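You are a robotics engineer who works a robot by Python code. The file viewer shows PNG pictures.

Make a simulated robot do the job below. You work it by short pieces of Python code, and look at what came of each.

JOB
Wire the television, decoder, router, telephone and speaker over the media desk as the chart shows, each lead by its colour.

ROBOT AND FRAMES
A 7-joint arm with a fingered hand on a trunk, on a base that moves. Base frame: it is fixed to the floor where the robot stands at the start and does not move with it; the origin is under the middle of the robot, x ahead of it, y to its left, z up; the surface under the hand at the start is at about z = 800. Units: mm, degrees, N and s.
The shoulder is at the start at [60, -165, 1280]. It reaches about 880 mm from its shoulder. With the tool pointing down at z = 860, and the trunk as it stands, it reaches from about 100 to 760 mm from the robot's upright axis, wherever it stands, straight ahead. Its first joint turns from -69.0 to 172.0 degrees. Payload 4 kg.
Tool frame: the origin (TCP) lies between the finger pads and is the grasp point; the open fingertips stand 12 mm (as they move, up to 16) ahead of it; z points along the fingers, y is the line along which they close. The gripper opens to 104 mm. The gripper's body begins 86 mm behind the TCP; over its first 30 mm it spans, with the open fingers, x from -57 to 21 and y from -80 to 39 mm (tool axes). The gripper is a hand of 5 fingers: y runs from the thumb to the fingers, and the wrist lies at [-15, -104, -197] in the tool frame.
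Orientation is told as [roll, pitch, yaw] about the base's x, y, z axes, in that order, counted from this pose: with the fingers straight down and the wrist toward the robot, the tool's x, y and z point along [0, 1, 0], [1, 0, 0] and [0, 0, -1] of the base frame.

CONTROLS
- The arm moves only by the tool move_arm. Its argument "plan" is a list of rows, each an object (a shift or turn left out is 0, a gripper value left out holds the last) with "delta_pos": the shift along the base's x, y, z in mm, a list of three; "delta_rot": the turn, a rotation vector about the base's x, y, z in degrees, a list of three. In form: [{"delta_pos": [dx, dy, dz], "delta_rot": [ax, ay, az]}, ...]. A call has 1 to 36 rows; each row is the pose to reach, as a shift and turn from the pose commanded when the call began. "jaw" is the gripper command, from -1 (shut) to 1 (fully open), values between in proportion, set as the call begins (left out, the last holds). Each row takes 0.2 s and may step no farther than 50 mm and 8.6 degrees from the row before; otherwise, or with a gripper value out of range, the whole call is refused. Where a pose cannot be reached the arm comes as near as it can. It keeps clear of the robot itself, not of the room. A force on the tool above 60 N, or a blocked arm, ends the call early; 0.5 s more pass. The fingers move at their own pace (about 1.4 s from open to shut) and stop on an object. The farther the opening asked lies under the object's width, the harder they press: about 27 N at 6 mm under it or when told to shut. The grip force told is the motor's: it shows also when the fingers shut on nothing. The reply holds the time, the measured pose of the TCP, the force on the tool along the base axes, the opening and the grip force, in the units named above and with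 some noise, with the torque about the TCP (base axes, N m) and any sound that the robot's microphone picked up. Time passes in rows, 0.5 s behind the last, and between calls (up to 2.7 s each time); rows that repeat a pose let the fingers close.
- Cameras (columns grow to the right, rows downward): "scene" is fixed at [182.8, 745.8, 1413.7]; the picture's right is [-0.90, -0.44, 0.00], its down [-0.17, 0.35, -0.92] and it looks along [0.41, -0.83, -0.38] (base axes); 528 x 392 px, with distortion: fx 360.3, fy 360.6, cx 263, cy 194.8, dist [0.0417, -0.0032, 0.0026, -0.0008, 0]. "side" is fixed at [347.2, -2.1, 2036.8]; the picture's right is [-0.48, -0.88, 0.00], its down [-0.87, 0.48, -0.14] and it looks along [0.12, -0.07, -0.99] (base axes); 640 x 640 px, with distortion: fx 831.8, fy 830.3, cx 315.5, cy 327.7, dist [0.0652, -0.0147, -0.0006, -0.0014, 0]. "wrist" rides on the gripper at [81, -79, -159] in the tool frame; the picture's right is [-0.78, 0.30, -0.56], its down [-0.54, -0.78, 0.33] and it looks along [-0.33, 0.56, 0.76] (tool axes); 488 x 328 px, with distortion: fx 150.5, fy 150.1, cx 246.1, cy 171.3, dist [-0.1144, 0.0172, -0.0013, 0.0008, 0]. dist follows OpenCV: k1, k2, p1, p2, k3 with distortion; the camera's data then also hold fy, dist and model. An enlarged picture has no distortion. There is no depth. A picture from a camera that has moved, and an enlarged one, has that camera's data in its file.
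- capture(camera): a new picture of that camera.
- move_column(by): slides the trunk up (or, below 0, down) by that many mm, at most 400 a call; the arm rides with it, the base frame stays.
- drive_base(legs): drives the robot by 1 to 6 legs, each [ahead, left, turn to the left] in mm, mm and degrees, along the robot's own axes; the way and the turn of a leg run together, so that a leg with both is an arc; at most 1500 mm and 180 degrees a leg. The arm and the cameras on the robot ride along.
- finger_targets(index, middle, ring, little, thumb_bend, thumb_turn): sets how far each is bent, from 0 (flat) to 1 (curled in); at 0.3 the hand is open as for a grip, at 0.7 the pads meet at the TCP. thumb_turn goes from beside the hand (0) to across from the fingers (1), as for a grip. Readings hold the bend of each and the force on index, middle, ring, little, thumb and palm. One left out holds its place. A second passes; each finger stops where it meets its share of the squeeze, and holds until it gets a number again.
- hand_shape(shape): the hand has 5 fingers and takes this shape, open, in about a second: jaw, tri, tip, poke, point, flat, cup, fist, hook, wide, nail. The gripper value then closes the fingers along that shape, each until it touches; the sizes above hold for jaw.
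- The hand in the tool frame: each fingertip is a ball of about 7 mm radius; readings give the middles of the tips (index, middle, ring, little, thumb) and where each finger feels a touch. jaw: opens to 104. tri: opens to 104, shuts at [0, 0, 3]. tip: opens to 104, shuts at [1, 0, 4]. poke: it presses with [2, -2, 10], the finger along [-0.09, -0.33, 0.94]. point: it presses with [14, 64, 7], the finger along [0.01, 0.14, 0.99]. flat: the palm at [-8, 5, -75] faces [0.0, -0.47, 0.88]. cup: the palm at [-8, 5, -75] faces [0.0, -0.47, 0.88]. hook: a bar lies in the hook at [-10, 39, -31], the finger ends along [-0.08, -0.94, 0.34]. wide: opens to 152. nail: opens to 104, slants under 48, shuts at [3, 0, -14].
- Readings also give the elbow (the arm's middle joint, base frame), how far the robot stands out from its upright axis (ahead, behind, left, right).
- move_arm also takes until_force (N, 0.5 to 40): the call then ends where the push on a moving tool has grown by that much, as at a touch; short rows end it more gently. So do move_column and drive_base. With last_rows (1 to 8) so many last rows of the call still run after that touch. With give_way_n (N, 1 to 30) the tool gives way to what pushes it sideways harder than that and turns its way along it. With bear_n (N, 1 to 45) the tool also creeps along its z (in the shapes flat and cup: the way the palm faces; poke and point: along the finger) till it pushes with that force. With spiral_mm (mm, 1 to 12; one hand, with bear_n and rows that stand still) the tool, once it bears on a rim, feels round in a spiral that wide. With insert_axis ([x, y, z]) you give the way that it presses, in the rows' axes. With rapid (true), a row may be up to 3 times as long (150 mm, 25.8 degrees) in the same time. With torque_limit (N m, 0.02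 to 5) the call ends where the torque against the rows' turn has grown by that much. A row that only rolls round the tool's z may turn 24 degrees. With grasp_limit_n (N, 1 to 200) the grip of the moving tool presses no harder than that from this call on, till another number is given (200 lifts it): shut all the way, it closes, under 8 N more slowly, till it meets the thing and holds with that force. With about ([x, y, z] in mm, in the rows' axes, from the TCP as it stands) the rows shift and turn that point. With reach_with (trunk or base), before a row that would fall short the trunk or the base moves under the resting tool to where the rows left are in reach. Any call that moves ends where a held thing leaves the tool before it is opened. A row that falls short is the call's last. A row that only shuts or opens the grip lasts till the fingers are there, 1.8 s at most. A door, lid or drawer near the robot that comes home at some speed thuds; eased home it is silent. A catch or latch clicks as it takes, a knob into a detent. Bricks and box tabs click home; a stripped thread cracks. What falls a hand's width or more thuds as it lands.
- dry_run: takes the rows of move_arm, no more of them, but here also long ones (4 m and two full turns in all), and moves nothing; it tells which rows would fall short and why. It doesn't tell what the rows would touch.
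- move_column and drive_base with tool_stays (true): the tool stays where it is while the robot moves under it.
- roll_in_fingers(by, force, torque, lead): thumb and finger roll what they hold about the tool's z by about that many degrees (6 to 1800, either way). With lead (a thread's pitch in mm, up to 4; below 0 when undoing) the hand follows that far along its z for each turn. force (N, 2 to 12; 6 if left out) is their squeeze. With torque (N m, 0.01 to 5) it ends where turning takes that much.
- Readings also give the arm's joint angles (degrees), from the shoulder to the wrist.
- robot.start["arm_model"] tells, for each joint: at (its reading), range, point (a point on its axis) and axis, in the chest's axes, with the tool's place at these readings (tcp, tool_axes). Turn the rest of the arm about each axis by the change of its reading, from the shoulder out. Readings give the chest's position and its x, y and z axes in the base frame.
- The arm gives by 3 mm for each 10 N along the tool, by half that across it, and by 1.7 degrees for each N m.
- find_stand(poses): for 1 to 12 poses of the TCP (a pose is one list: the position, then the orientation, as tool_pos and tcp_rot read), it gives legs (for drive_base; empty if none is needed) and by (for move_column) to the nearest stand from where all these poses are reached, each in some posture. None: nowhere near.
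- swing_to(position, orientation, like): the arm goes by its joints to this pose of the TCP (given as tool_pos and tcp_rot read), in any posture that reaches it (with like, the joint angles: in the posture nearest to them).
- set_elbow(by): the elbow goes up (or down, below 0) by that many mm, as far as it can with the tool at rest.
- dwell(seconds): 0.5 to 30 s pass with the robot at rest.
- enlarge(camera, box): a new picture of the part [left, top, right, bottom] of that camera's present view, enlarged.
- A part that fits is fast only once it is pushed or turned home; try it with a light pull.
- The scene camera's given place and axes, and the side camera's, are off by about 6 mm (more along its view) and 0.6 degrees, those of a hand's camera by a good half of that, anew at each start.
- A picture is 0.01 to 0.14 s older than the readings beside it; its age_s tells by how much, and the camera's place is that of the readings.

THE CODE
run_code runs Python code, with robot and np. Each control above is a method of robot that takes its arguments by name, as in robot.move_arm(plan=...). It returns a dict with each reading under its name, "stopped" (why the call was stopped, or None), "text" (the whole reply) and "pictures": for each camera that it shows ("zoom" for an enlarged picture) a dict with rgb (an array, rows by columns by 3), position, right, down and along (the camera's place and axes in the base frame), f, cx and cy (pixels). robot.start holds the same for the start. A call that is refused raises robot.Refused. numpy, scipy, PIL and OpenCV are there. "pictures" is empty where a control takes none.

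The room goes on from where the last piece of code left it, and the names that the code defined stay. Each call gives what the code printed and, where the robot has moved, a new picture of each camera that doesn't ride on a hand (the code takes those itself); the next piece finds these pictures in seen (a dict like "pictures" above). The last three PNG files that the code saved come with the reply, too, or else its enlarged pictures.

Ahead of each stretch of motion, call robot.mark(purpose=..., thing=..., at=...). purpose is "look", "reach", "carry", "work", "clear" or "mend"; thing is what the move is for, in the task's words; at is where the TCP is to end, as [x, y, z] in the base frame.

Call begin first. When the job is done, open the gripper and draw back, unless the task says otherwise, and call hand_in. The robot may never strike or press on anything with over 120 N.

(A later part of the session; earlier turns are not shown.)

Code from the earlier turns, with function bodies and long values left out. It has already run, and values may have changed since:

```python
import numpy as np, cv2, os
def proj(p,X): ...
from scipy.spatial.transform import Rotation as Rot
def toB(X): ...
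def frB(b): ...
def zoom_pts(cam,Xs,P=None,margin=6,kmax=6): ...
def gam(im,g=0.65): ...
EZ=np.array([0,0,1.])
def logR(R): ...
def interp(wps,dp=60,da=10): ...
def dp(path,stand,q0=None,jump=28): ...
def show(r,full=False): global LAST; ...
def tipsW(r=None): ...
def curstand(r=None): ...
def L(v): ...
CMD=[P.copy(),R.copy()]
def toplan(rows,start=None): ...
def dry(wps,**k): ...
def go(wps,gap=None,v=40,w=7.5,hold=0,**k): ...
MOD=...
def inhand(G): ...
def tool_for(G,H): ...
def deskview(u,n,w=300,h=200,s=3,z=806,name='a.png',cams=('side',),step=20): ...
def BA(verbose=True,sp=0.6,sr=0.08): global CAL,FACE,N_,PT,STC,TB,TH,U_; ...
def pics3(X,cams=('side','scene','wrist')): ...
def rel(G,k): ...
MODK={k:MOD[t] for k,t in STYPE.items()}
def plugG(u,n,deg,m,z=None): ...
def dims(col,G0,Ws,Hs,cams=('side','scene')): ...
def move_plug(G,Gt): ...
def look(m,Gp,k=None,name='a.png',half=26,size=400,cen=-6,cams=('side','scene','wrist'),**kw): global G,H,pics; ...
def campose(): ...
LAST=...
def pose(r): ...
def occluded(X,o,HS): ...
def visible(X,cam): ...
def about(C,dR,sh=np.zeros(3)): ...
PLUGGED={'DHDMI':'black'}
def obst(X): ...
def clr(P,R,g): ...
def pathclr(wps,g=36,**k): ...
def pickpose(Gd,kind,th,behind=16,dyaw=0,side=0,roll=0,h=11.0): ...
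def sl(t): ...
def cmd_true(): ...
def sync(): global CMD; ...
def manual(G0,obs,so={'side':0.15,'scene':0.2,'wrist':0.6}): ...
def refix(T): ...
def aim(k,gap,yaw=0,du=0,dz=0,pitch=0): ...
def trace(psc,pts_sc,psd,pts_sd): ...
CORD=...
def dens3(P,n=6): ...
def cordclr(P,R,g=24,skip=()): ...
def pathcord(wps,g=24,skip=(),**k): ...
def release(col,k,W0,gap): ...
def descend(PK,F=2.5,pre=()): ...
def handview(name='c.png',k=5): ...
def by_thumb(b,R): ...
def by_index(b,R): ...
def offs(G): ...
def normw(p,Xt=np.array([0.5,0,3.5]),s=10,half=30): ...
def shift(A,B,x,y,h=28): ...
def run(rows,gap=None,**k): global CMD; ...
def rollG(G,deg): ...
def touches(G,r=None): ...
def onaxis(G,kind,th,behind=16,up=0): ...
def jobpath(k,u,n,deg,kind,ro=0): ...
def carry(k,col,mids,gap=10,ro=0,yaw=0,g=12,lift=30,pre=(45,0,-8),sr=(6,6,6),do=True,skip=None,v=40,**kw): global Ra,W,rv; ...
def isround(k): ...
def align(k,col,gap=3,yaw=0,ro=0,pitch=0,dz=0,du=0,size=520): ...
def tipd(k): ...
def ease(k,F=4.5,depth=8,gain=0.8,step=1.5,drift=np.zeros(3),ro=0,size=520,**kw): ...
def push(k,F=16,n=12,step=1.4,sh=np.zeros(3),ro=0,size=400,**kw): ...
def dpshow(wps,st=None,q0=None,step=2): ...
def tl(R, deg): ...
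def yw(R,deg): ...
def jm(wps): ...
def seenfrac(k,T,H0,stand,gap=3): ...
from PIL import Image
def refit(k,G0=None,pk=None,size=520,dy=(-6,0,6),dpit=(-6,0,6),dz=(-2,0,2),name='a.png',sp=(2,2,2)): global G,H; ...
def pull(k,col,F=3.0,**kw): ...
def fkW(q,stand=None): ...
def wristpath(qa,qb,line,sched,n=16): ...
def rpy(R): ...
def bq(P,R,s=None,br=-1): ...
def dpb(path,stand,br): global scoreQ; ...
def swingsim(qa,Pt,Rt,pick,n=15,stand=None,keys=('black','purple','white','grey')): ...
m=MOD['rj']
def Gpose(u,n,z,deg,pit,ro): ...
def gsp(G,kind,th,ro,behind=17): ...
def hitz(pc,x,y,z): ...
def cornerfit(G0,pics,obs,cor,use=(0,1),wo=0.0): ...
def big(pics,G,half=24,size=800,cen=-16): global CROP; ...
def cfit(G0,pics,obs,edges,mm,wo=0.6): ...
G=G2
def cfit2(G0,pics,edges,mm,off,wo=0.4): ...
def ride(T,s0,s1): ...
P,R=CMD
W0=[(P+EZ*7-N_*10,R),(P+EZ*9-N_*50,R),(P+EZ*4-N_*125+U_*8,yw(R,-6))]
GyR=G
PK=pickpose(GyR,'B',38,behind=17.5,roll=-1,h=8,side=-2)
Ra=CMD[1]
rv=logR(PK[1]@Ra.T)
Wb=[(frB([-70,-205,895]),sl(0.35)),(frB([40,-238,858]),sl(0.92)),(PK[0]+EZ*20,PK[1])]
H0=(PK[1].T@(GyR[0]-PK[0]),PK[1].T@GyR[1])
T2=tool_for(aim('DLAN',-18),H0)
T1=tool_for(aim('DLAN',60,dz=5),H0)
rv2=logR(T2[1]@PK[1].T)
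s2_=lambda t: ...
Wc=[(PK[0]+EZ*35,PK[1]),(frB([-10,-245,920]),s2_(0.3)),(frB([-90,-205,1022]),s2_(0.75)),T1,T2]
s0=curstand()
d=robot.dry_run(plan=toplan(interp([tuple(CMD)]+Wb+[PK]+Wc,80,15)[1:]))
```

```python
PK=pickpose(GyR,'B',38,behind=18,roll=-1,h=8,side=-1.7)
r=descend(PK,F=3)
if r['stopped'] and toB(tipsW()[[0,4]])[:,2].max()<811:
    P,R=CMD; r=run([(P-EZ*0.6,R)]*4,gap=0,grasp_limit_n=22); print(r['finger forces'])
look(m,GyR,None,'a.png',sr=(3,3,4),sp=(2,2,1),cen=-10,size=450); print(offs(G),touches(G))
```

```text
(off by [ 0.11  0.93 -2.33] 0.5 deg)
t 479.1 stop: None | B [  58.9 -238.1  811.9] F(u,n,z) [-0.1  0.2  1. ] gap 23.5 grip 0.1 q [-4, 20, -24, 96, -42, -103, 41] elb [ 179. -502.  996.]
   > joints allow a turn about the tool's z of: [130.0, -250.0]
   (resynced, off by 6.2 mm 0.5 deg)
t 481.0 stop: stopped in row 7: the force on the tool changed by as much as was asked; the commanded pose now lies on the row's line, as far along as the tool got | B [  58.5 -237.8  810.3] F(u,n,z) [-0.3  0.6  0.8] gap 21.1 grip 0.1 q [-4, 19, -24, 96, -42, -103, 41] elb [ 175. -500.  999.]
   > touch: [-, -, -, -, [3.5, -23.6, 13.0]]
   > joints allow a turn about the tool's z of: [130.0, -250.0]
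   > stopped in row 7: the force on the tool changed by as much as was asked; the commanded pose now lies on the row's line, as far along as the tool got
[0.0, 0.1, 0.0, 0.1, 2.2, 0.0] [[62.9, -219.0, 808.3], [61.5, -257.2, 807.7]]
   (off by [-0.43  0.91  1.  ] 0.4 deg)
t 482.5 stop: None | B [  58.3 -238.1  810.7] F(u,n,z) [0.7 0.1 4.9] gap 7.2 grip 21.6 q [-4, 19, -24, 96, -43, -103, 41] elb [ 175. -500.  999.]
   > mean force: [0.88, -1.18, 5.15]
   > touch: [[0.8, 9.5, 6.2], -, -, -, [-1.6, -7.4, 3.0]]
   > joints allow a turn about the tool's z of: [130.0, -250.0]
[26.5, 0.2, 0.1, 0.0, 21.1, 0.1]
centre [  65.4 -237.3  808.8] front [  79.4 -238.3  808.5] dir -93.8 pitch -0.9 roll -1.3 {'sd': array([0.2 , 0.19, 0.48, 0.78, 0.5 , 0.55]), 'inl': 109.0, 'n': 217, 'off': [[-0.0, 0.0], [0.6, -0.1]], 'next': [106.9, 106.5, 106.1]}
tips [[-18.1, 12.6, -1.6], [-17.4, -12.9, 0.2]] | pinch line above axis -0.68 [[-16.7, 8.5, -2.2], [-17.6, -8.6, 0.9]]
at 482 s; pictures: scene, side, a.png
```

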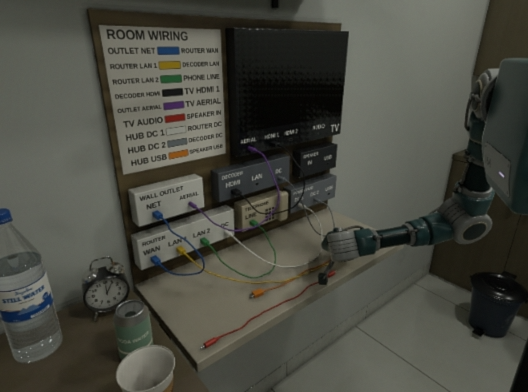

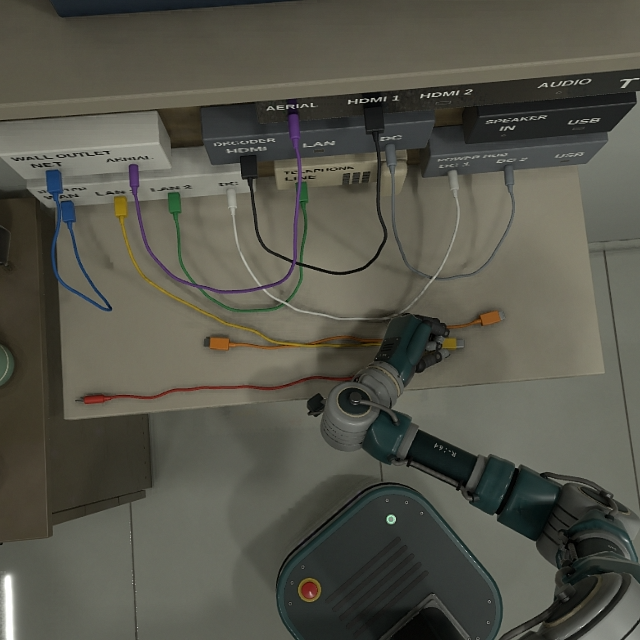

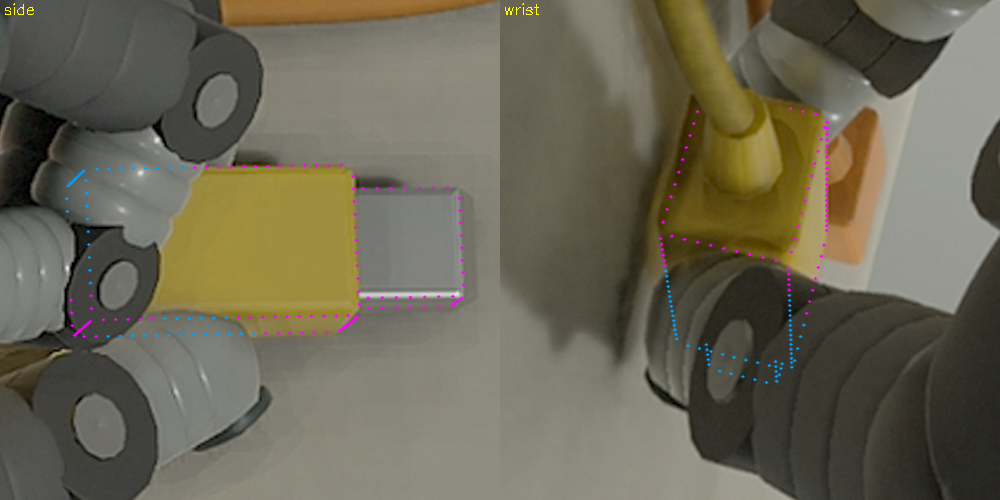

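```python
H=inhand((G[0]-EZ*1.6,G[1]))
robot.mark(purpose='carry',thing='yellow plug to DECODER LAN',at=L(tool_for(aim('DLAN',11),H)[0]))
r=robot.move_column(by=75); show(r); sync()
carry('DLAN','yellow',[((-20,-245,950),0.35),((-85,-205,1030),0.75),((-98,-140,1028),0.95)],lift=8,pre=(45,0,4),gap=11,do=False,v=30)
```

```text
t 483.9 stop: None | B [  58. -239.  883.] F(u,n,z) [-0.3 -0.5  0.1] gap 9.2 grip 10.0 q [-5, 19, -24, 96, -42, -103, 41] elb [ 174. -506. 1074.]
   > touch: [[0.7, 7.6, 3.8], -, -, -, [-0.4, -8.5, 2.9]]
turn 94 [157.0, 165.3, 169.3, 170.5, 173.1, 173.2, 168.0, 161.5, 158.0, 154.6, 140.9, 117.6, 95.4, 71.2, 50.3, 38.6, 30.4]
{'black': [75, 68, 69, 70, 67, 62, 58, 51, 46, 45, 28, 14, 7, 13, 5, -12, -18], 'purple': [142, 138, 128, 116, 109, 102, 91, 77, 65, 56, 39, 21, 4, -1, -2, 4, 5], 'blue': [235, 241, 251, 263, 276, 270, 268, 268, 268, 265, 262, 261, 262, 266, 273, 280, 284], 'grey': [34, 44, 55, 66, 79, 87, 93, 99, 107, 110, 104, 92, 80, 68, 59, 54, 52], 'white': [57, 69, 81, 97, 114, 130, 148, 165, 179, 191, 191, 186, 178, 170, 163, 159, 157], 'green': [167, 168, 170, 169, 171, 172, 173, 176, 178, 180, 172, 160, 148, 134, 122, 117, 115]}
margin 15.0 [ 20.  61. -45. 101.   5. -23.  -2.]
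17 rows: every row is in reach
at 484 s; pictures: scene, side
```

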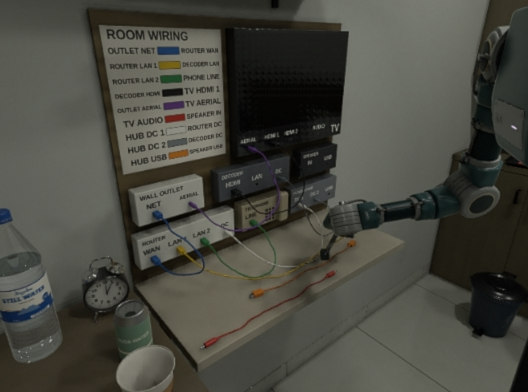

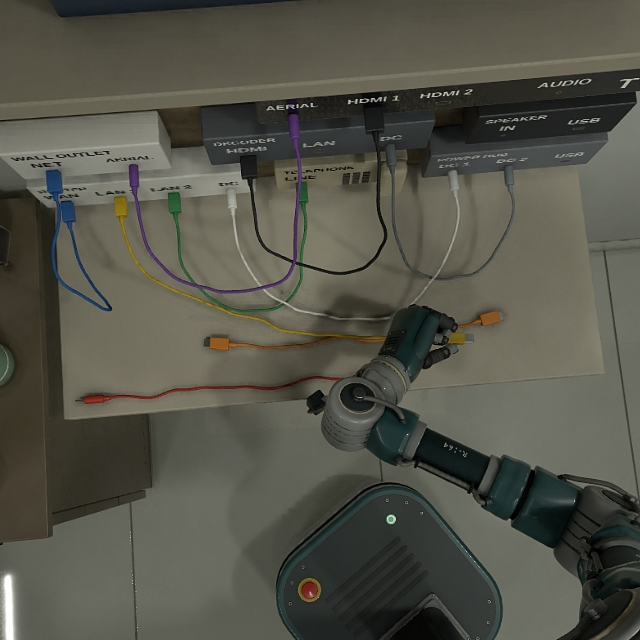

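```python
Xs=[frB([-220,-20,1150]),frB([20,-20,1150]),frB([-220,-180,950]),frB([20,-180,950])]
pa=zoom_pts('scene',Xs); pb=zoom_pts('side',Xs)
for p,nm,f in ((pa,'a.png',2),(pb,'b.png',1.5)):
    im=cv2.resize(gam(p['rgb'],0.5),None,fx=f,fy=f,interpolation=cv2.INTER_CUBIC)
    for k,c in (('black',(255,0,0)),('purple',(0,255,0))):
        for t in proj(p,frB(np.array(CORD[k],float))): cv2.circle(im,(int(t[0]*f),int(t[1]*f)),3,c,-1)
    Image.fromarray(im).save(nm)
```

```text
at 484 s; pictures: a.png, b.png
```

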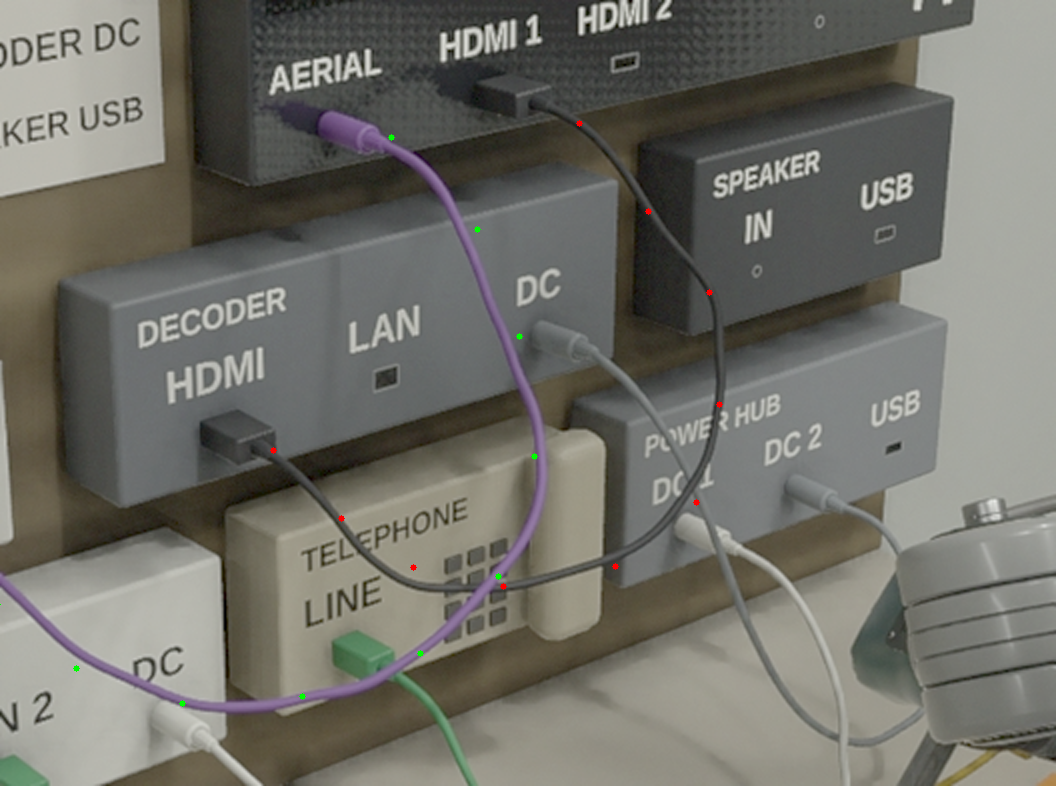

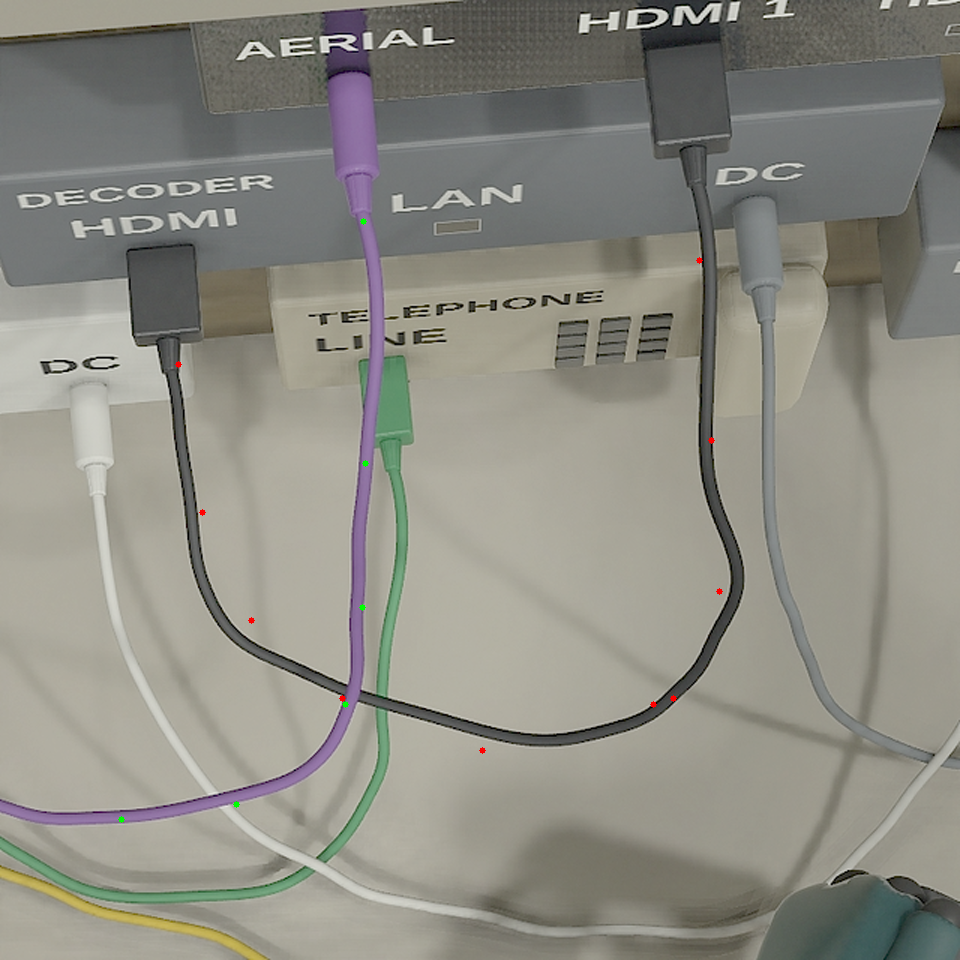

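```python
carry('DLAN','yellow',[((-20,-245,950),0.35),((-82,-205,1030),0.75),((-95,-140,1028),0.95)],lift=8,pre=(45,2,4),gap=11,v=26)
```

```text
turn 94 [156.4, 164.8, 169.3, 170.3, 172.7, 173.3, 169.5, 162.3, 157.9, 155.1, 145.7, 124.3, 102.9, 84.0, 64.1, 47.9, 37.6, 30.4]
{'black': [76, 68, 69, 71, 68, 63, 58, 53, 47, 44, 32, 15, 3, 7, 12, 1, -13, -18], 'purple': [142, 139, 129, 117, 109, 104, 94, 81, 69, 60, 46, 29, 14, 4, 1, -1, 5, 5], 'blue': [235, 240, 249, 261, 275, 272, 269, 269, 270, 268, 265, 264, 264, 266, 269, 276, 281, 284], 'grey': [34, 43, 53, 65, 77, 86, 91, 97, 104, 108, 105, 94, 83, 73, 63, 56, 53, 52], 'white': [57, 68, 80, 95, 111, 127, 144, 161, 176, 189, 193, 190, 183, 176, 169, 163, 159, 157], 'green': [167, 168, 170, 169, 171, 172, 173, 176, 178, 181, 176, 164, 153, 142, 130, 121, 117, 115]}
margin 15.0 [ 16.  59. -39. 101.  10. -24. -10.]
18 rows: every row is in reach
   (off by [ 0.78  1.09 -0.26] 0.4 deg)
t 488.8 stop: None | B [-101.7  -42.7 1017.9] F(u,n,z) [ 0.  -1.1  0.4] gap 9.2 grip 9.9 q [18, 60, -43, 102, 4, -25, -3] elb [ 283. -333. 1234.]
   > touch: [[1.9, 8.5, 3.9], -, -, -, [-0.1, -8.2, 3.0]]
   > joints allow a turn about the tool's z of: [70.0, -230.0]
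[10.8, 0.0, 0.0, 0.0, 10.8, 0.0]
tip du 2.22 dn -10.75 dz 2.05 | yaw -1.0 pitch 4.2 roll -0.1 {'sd': array([0.21, 0.16, 0.35, 0.99, 0.51, 0.54]), 'inl': 106.5, 'n': 200, 'off': [[0.0, -0.0], [0.0, 0.1], [0.5, -0.2]], 'next': [106.2, 106.2, 106.1]}
tips [[-18.1, 11.9, 1.0], [-17.8, -12.8, 0.7]] | pinch line above axis 0.84 [[-18.5, 8.3, -0.2], [-17.6, -8.5, 1.2]]
at 489 s; pictures: scene, side, a.png
```

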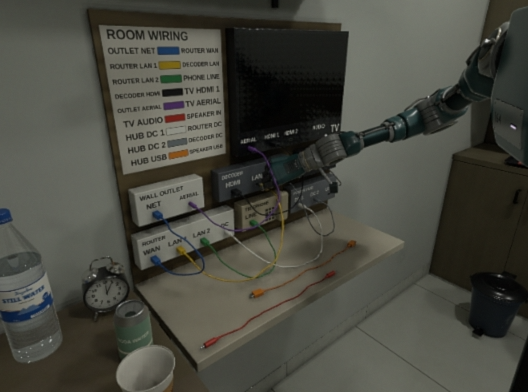

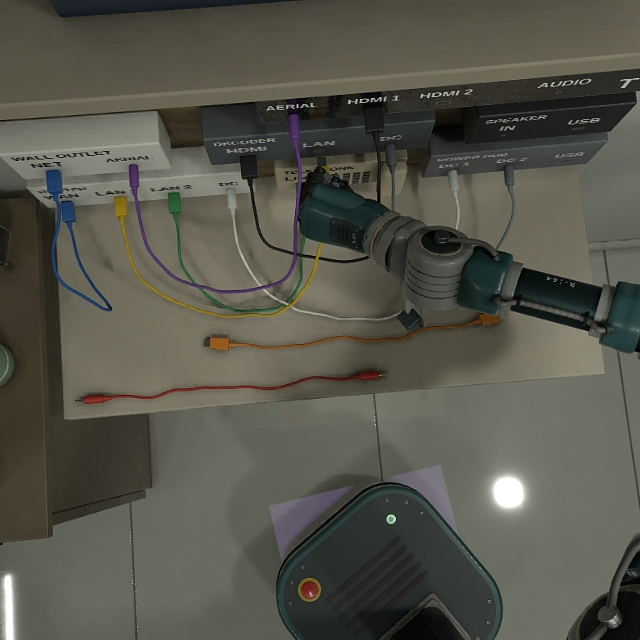

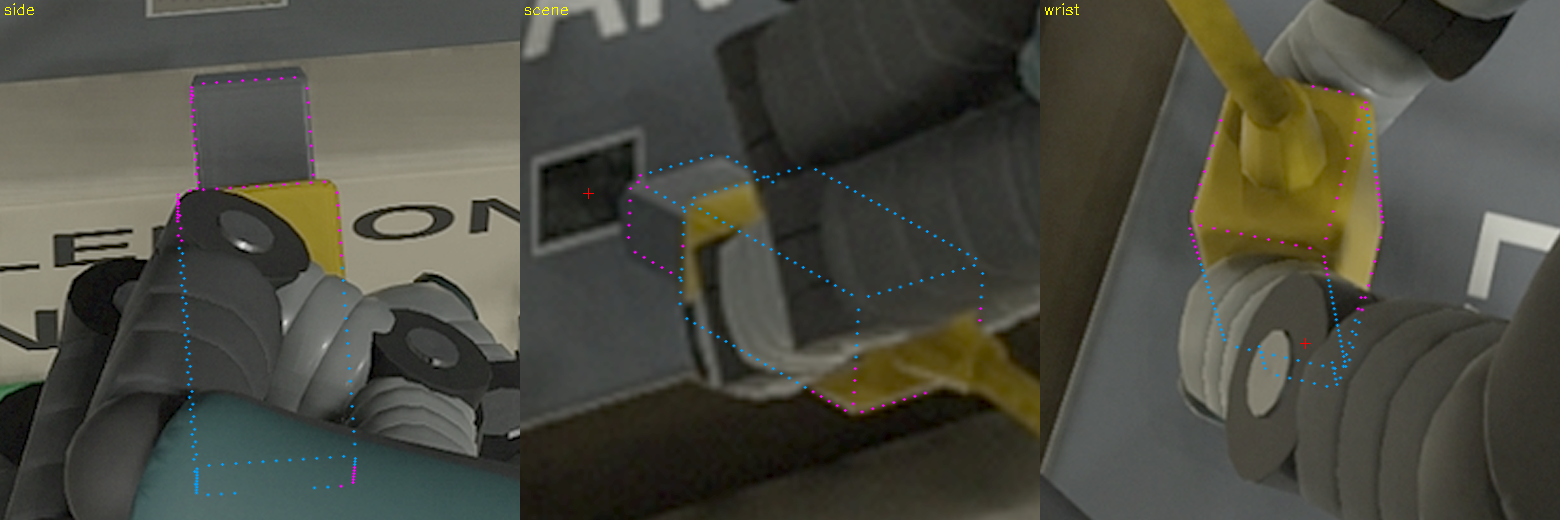

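```python
align('DLAN','yellow',3.2,size=520)
```

```text
t 489.8 stop: None | B [-103.8  -35.4 1018.3] F(u,n,z) [-0.  -0.2 -1. ] gap 9.2 grip 10.4 q [26, 63, -51, 99, 16, -22, -7] elb [ 281. -316. 1253.]
   > touch: [[-0.1, 8.2, 3.9], -, -, -, [0.1, -8.5, 3.2]]
   > joints allow a turn about the tool's z of: [80.0, -220.0]
tip du -0.28 dn -2.15 dz -0.22 | yaw 0.1 pitch -0.2 roll 0.4 {'sd': array([0.25, 0.19, 0.33, 1.18, 0.49, 0.58]), 'inl': 80.7, 'n': 183, 'off': [[0.0, -0.0], [0.0, 0.1], [0.3, 0.0]], 'next': [80.5, 80.5, 80.5]}
tips [[-19.6, 12.1, 1.1], [-19.3, -12.6, 1.0]] | pinch line above axis 1.07 [[-18.7, 8.2, 1.5], [-19.1, -8.5, 1.2]]
at 490 s; pictures: scene, side, a.png
```

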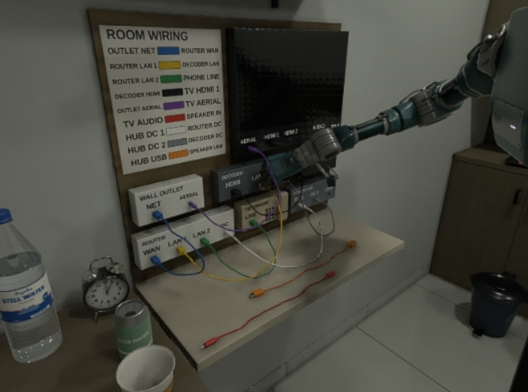

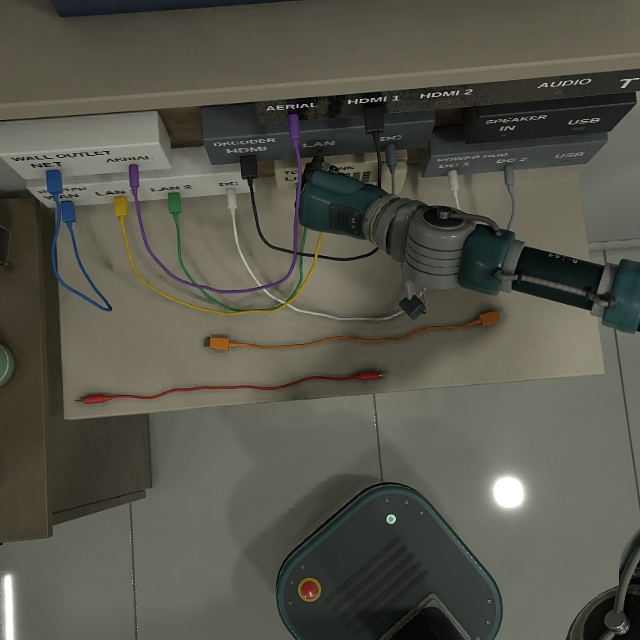

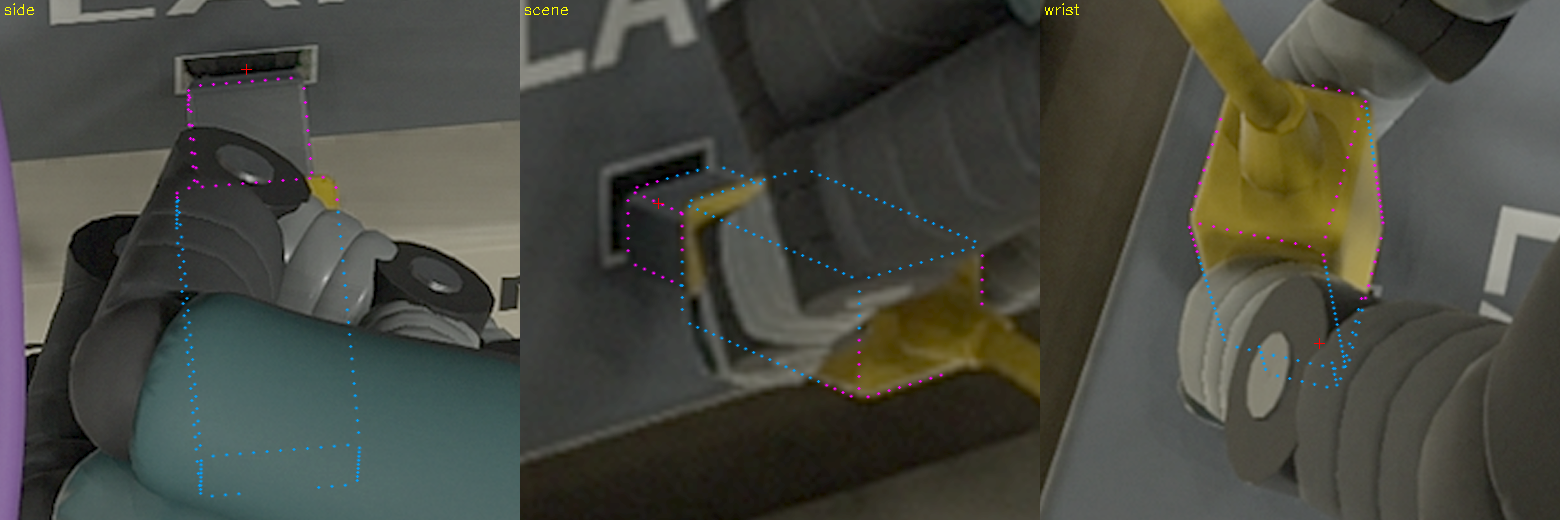

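```python
ease('DLAN',F=4.5,depth=8,size=420,jaw=-1,grasp_limit_n=22)
if tipd('DLAN')[1]>4:
    ok=push('DLAN',F=16,n=11,step=1.4,grasp_limit_n=26,size=420)
    if ok:
        r=pull('DLAN','yellow')
        look(m,aim('DLAN',-m['l']+0.2),'DLAN','b.png',sr=(3,3,3),sp=(2.5,0.8,0.8),size=420)
```

```text
(off by [ 0.27 -1.5  -0.62] 0.2 deg)
t 492.5 stop: None | B [-103.7  -27.  1018. ] F(u,n,z) [ 0.2 -3.2  1.1] gap 8.5 grip 22.0 q [28, 63, -52, 98, 18, -21, -9] elb [ 276. -313. 1253.]
   > touch: [[1.1, 8.5, 4.7], -, -, -, [-0.4, -7.7, 2.3]]
   > joints allow a turn about the tool's z of: [80.0, -220.0]
[19.6, 0.0, 0.0, 0.1, 19.9, 0.0]
tip du -0.72 dn 5.38 dz 0.73 | yaw -0.2 pitch 1.1 roll 2.0 {'sd': array([0.32, 0.26, 0.35, 1.33, 0.56, 0.69]), 'inl': 65.7, 'n': 136, 'off': [[-0.0, 0.0], [0.0, 0.0], [0.4, 0.2]], 'next': [65.6, 65.5, 63.9]}
tips [[-18.8, 11.4, 0.3], [-18.6, -13.0, 1.3]] | pinch line above axis 0.74 [[-18.1, 7.8, -0.7], [-18.5, -8.4, 1.8]]
   (off by [-0.24 -8.81  0.18] 0.4 deg)
t 495.0 stop: None | B [-104.2  -18.9 1018.8] F(u,n,z) [  0.9 -15.    0.2] gap 7.4 grip 25.9 q [31, 63, -55, 95, 22, -20, -11] elb [ 270. -309. 1258.]
   > touch: [[0.7, 8.3, 3.9], -, -, -, [0.6, -7.4, 3.0]]
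   > joints allow a turn about the tool's z of: [80.0, -220.0]
   > heard: snap
[27.4, 0.0, 0.0, 0.0, 28.9, 0.1]
tip du -0.07 dn 11.05 dz 0.74 | yaw -1.0 pitch 0.9 roll 1.2 {'sd': array([0.5 , 0.52, 0.36, 1.17, 0.58, 1.04]), 'inl': 59.2, 'n': 119, 'off': [[0.0, 0.0], [0.0, 0.0], [0.3, -0.0]], 'next': [53.1, 52.8, 52.7]}
tips [[-16.6, 12.1, 1.0], [-16.4, -12.2, 1.0]] | pinch line above axis 1.00 [[-16.2, 8.4, 0.8], [-16.2, -7.4, 1.1]]
   (off by [ 0.17  2.94 -0.22] 0.2 deg)
t 496.8 stop: None | B [-103.8  -21.6 1018.4] F(u,n,z) [ 0.3  5.7 -1.9] gap 7.1 grip 26.0 q [28, 63, -52, 97, 18, -21, -9] elb [ 276. -313. 1255.]
   > touch: [[1.2, 7.8, 4.1], -, -, -, [-2.5, -7.7, 3.0]]
   > joints allow a turn about the tool's z of: [80.0, -220.0]
tip du -0.06 dn 11.27 dz 0.45 | yaw -0.7 pitch 0.5 roll -0.1 {'sd': array([0.4 , 0.37, 0.36, 1.19, 0.63, 0.91]), 'inl': 61.6, 'n': 120, 'off': [[0.0, -0.0], [0.0, 0.0], [0.3, -0.1]], 'next': [61.3, 61.2, 61.1]}
at 497 s; pictures: scene, side, a.png, b.png
```

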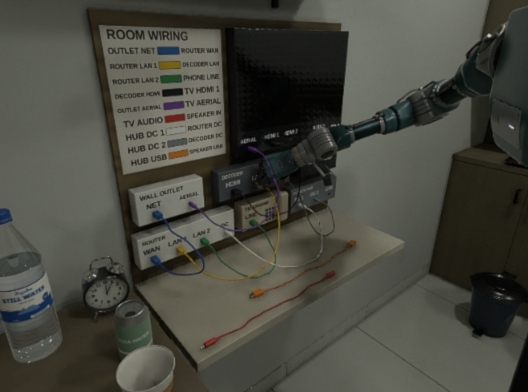

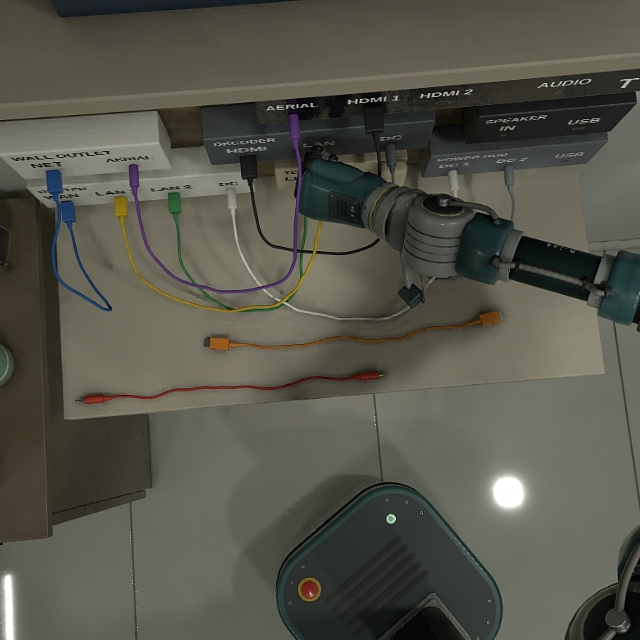

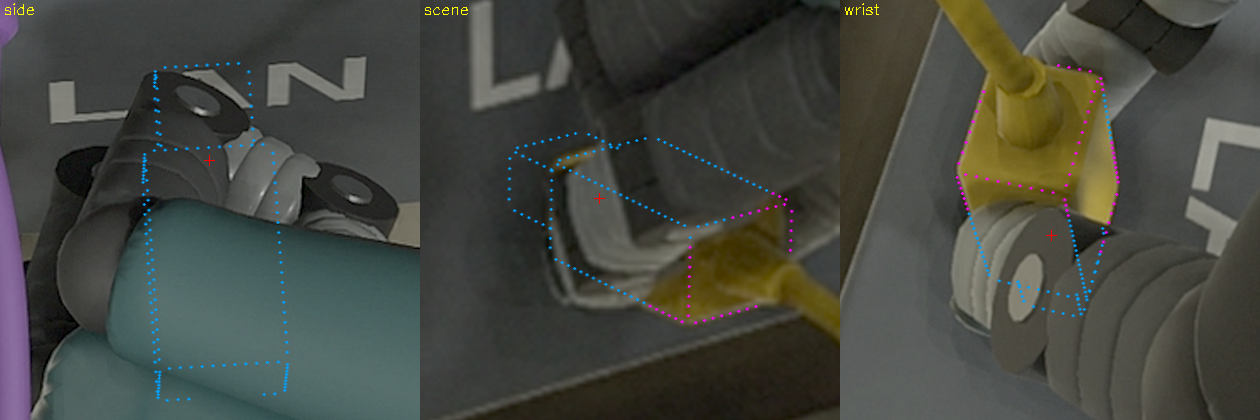

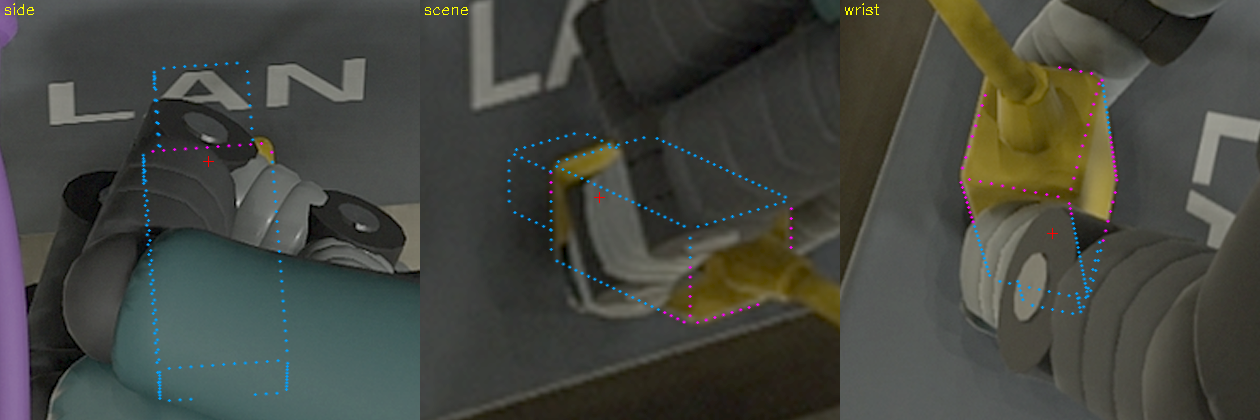

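```python
PLUGGED['DLAN']='yellow'
P,R=CMD
W0=[(P+EZ*9-N_*10,R),(P+EZ*14-N_*50+U_*5,R),(P+EZ*14-N_*120+U_*10,R),(P+EZ*10-N_*165+U_*16,yw(R,-12))]
print(pathclr(W0,g=26,v=14)); print(pathcord(W0,g=26,v=14,skip=('green','blue','yellow','white')))
if dry(W0,v=14):
    r=release('yellow','DLAN',W0,26)
    look(m,aim('DLAN',-m['l']+0.2),'DLAN','b.png',sr=(3,3,3),sp=(2.5,0.8,0.8),size=360)
    deskview(20,-150,560,320,2,name='a.png',cams=('side','scene'),step=50)
```

```text
[1.4, 1.8, 1.4, 10.5, 22.9, 36.0, 49.4, 62.8, 76.3, 89.2, 101.3, 113.4, 122.0, 125.6]
{'black': [-22, -11, -1, 8, 11, 7, 4, 1, -1, -1, 7, 15, 24, 28], 'purple': [3, 2, 1, 2, 3, 4, 5, 7, 12, 17, 23, 32, 39, 42], 'grey': [49, 51, 53, 55, 58, 61, 64, 69, 75, 81, 87, 93, 98, 100]}
14 rows: every row is in reach
   (off by [ 0.62 -3.17 -0.82] 0.2 deg)
t 502.0 stop: None | B [ -87.4 -192.7 1027.8] F(u,n,z) [-0.3  0.2  0.5] gap 25.6 grip 0.1 q [0, 58, -38, 128, -14, -54, 13] elb [ 310. -382. 1207.]
   > joints allow a turn about the tool's z of: [150.0, -230.0]
tip du -0.09 dn 12.08 dz -0.11 | yaw 0.9 pitch -0.7 roll -3.6 {'sd': array([0.22, 0.17, 0.26, 0.5 , 0.44, 0.34]), 'inl': 184.9, 'n': 299, 'off': [[0.1, -0.0], [-0.0, 0.0], [0.1, -0.6]], 'next': [184.5, 184.2, 184.2]}
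at 502 s; pictures: scene, side, b.png, a.png
```

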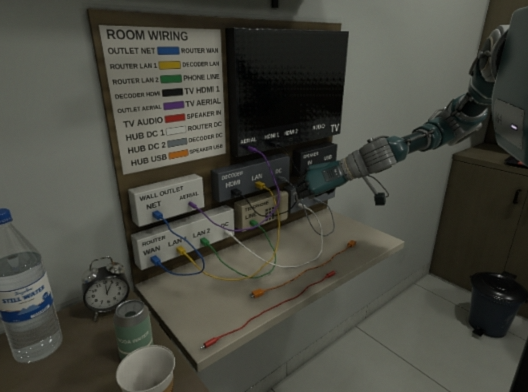

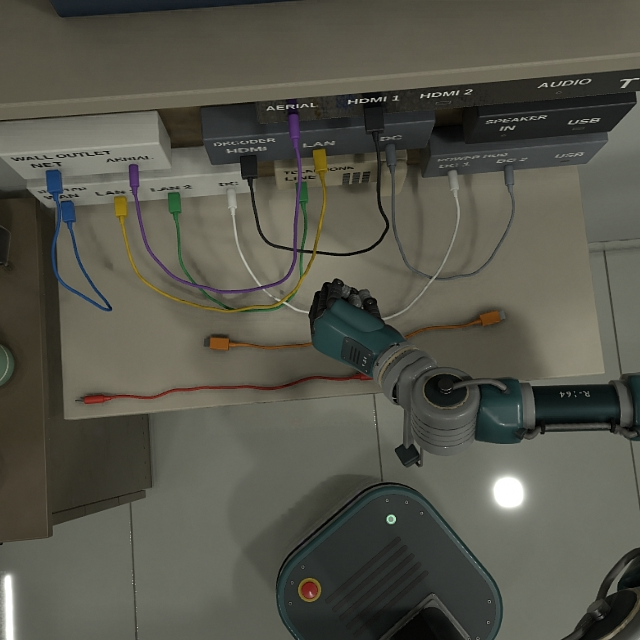

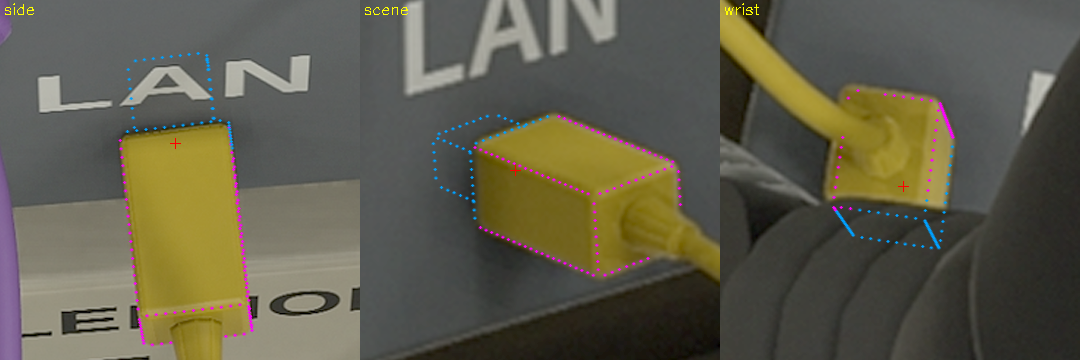

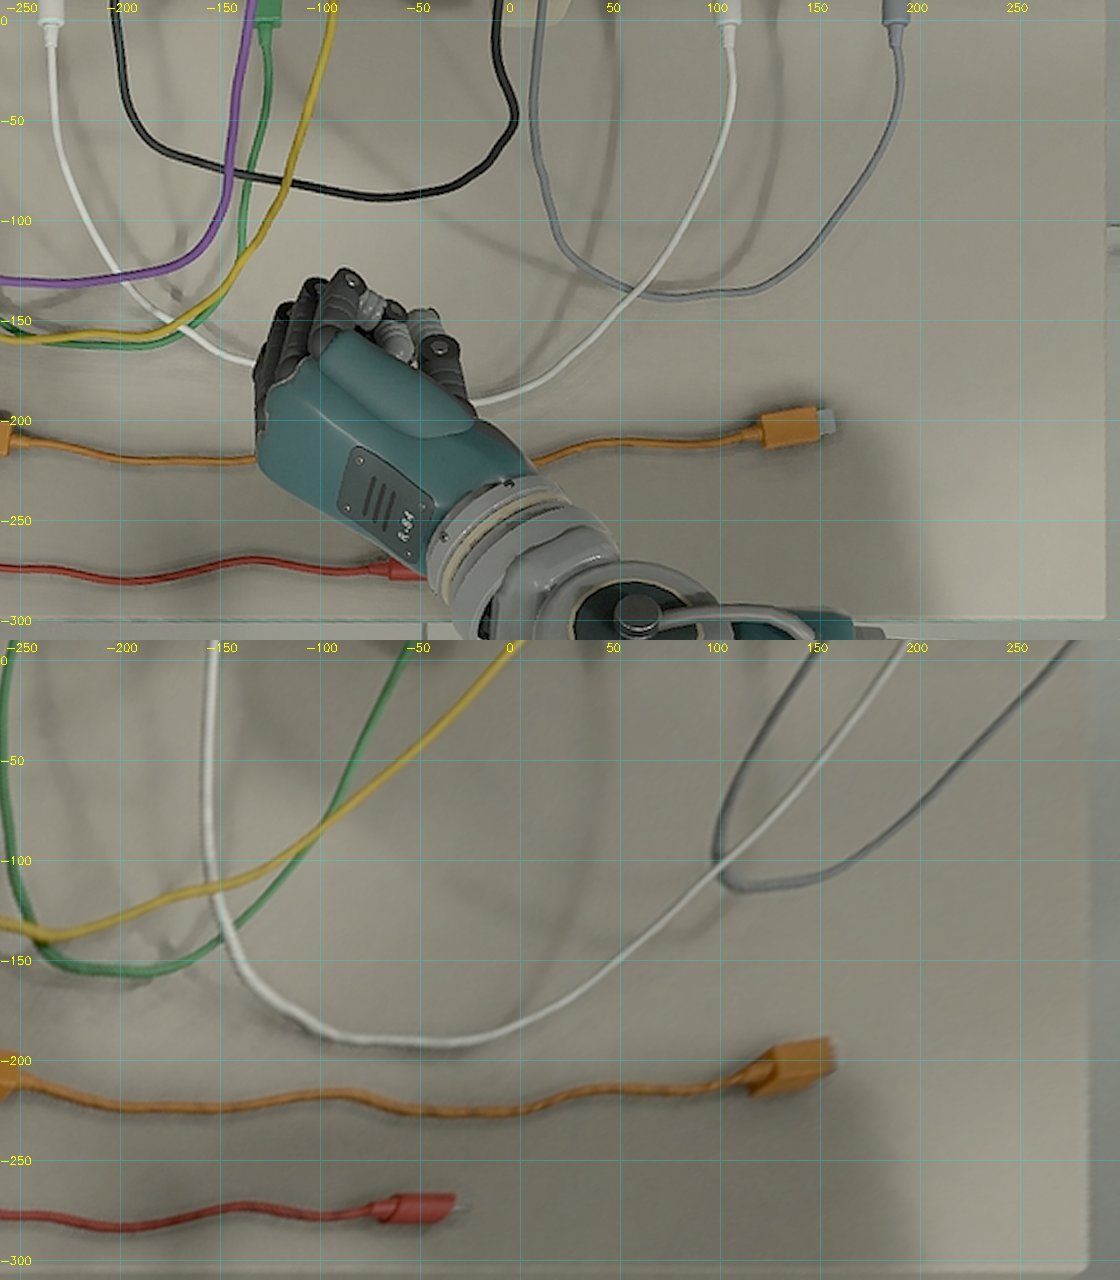

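```python
CORD['white']=np.array([[86,-40,889],[84,-85,868],[55,-140,832],[5,-182,806],[-50,-191,803],[-130,-178,812],[-195,-140,845],[-222,-90,875],[-229,-40,889]])
CORD['grey']=np.array([[-14,-40,1014],[-12,-80,995],[-5,-120,945],[20,-145,885],[75,-150,842],[125,-138,838],[158,-95,865],[166,-40,889]])
CORD['yellow']=np.array([[-384,-40,889],[-378,-90,872],[-340,-145,850],[-260,-178,845],[-185,-178,880],[-135,-150,940],[-112,-100,995],[-104,-40,1015]])
m=MOD['usb']; print(MODK['HUSB'] is m)
look(m,plugG(135,-203,-82,m),None,'a.png',cams=('side','scene'),desk=True,sr=(1,1,5),sp=(3,3,0.5),cen=-10); GoR=G
PK=pickpose(GoR,'B',38,behind=17.5,roll=-1,h=8)
Ra=CMD[1]; rv=logR(PK[1]@Ra.T); print(np.degrees(rv),toB(PK[0]),clr(*PK,26),cordclr(*PK,26))
Wb=[(frB([0,-228,960]),sl(0.4)),(frB([105,-218,866]),sl(0.92)),(PK[0]+EZ*20,PK[1])]
print(pathclr(Wb,g=26)); print({k:min(v) for k,v in pathcord(Wb,g=26).items()})
H0=(PK[1].T@(GoR[0]-PK[0]),PK[1].T@GoR[1]); T2=tool_for(aim('HUSB',-16),H0); T1=tool_for(aim('HUSB',50,dz=-5),H0)
rv2=logR(T2[1]@PK[1].T); s2_=lambda t: Rot.from_rotvec(rv2*t).as_matrix()@PK[1]
Wc=[(PK[0]+EZ*20,PK[1]),(frB([200,-250,840]),s2_(0.1)),(frB([268,-240,860]),s2_(0.4)),(frB([255,-150,882]),s2_(0.85)),T1,T2]
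v,Q=dp(interp([tuple(CMD)]+Wb+[PK]+Wc,80,12),curstand(),np.radians(LAST['joint angles'])); print(v,None if Q is None else Q[::3].round().astype(int).tolist())
d=robot.dry_run(plan=toplan(interp([tuple(CMD)]+Wb+[PK]+Wc,80,15)[1:])); print(d['text'].split('\n')[0])
print(bq(*T2),seenfrac('HUSB',tool_for(aim('HUSB',3),H0),H0,curstand()))
```

```text
True
centre [ 134.4 -203.9  805.5] front [ 148.2 -201.5  805.4] dir -80.2 pitch -0.3 roll 0.3 {'sd': array([0.21, 0.15, 0.27, 0.57, 0.51, 0.3 ]), 'inl': 179.9, 'n': 337, 'off': [[0.0, 0.0], [-0.0, 0.0]], 'next': [178.7, 178.5, 178.5]}
[ -4.48   0.13 -69.35] [ 128.3  -204.99  810.73] (128.3, 3, 5.8) {'black': (144, 13), 'purple': (212, 13), 'blue': (327, 14), 'grey': (20, 0), 'white': (35, 0), 'green': (183, 14), 'yellow': (179, 14)}
[132.0, 140.6, 149.8, 157.9, 163.3, 161.3, 152.9, 146.6, 140.2, 131.9, 125.3, 123.2]
{'black': 34, 'purple': 55, 'blue': 269, 'grey': 19, 'white': 42, 'green': 167, 'yellow': 72}
15.758225817757904 [[6, 62, -46, 128, -15, -55, 19], [-11, 49, -39, 123, -33, -75, 31], [-11, 40, -35, 107, -35, -86, 44], [-2, 38, -44, 85, -28, -87, 60], [-12, 55, -51, 100, -27, -87, 71], [-17, 73, -63, 100, -45, -72, 87], [12, 81, -96, 90, -70, -58, 103], [37, 78, -116, 68, -105, -51, 132]]
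every row is in reach
(26, [44, 72, -121, 54, -110, -50, 146]) [[11, 4, -4], [5, 0, -4]]
at 502 s; pictures: scene, side, a.png
```

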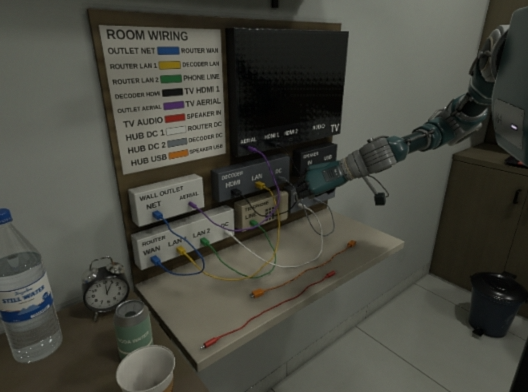

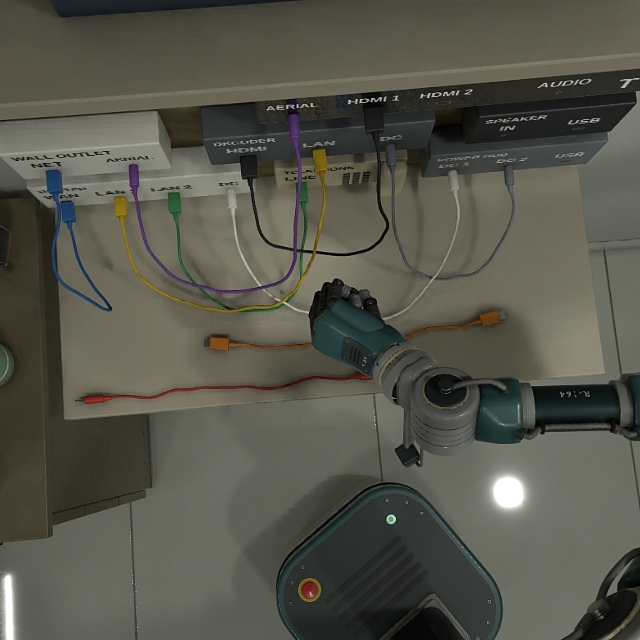

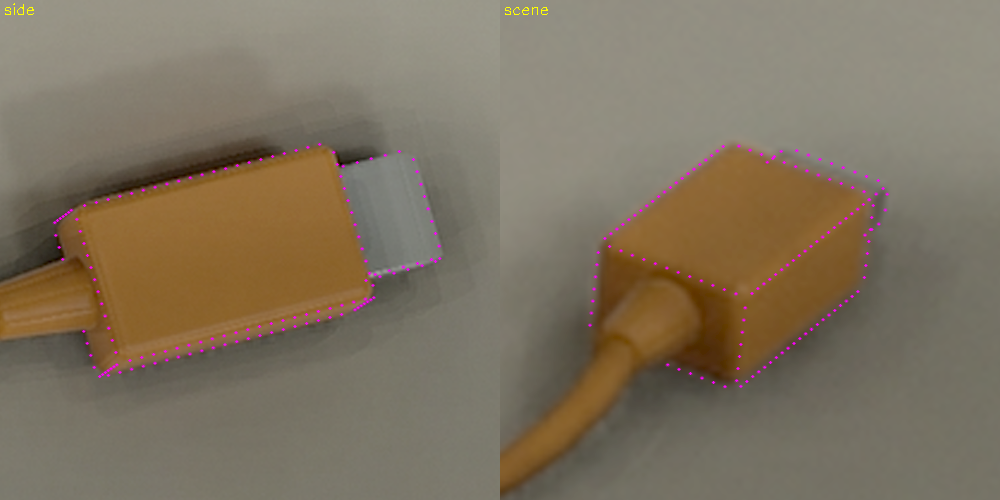

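```python
robot.mark(purpose='reach',thing='orange plug (right end)',at=L(PK[0]))
r=go(Wb,gap=27)
look(m,GoR,None,'a.png',desk=True,sr=(1,1,3),sp=(2,2,0.5),cen=-10,size=450); print(offs(G)); print(toB(tipsW()[[0,4]]).round(1))
```

```text
(off by [-0.26  2.9   0.87] 0.5 deg)
t 505.6 stop: None | B [ 128.  -202.1  831.6] F(u,n,z) [-0.1 -0.5 -0.2] gap 25.6 grip 0.0 q [-10, 32, -27, 90, -37, -84, 48] elb [ 247. -488. 1104.]
   > joints allow a turn about the tool's z of: [130.0, -230.0]
centre [ 134.4 -203.9  805.5] front [ 148.1 -201.5  805.5] dir -80.0 pitch -0.1 roll -0.4 {'sd': array([0.21, 0.16, 0.28, 0.55, 0.35, 0.33]), 'inl': 178.3, 'n': 389, 'off': [[-0.0, 0.0], [0.1, 0.0], [0.2, -0.2]], 'next': [177.5, 177.3, 177.0]}
tips [[-16.2, 23.9, 24.3], [-17.9, -19.1, 24.0]] | pinch line above axis 24.14
[[ 128.  -180.5  829.7]
 [ 133.9 -223.2  829.6]]
at 506 s; pictures: scene, side, a.png
```

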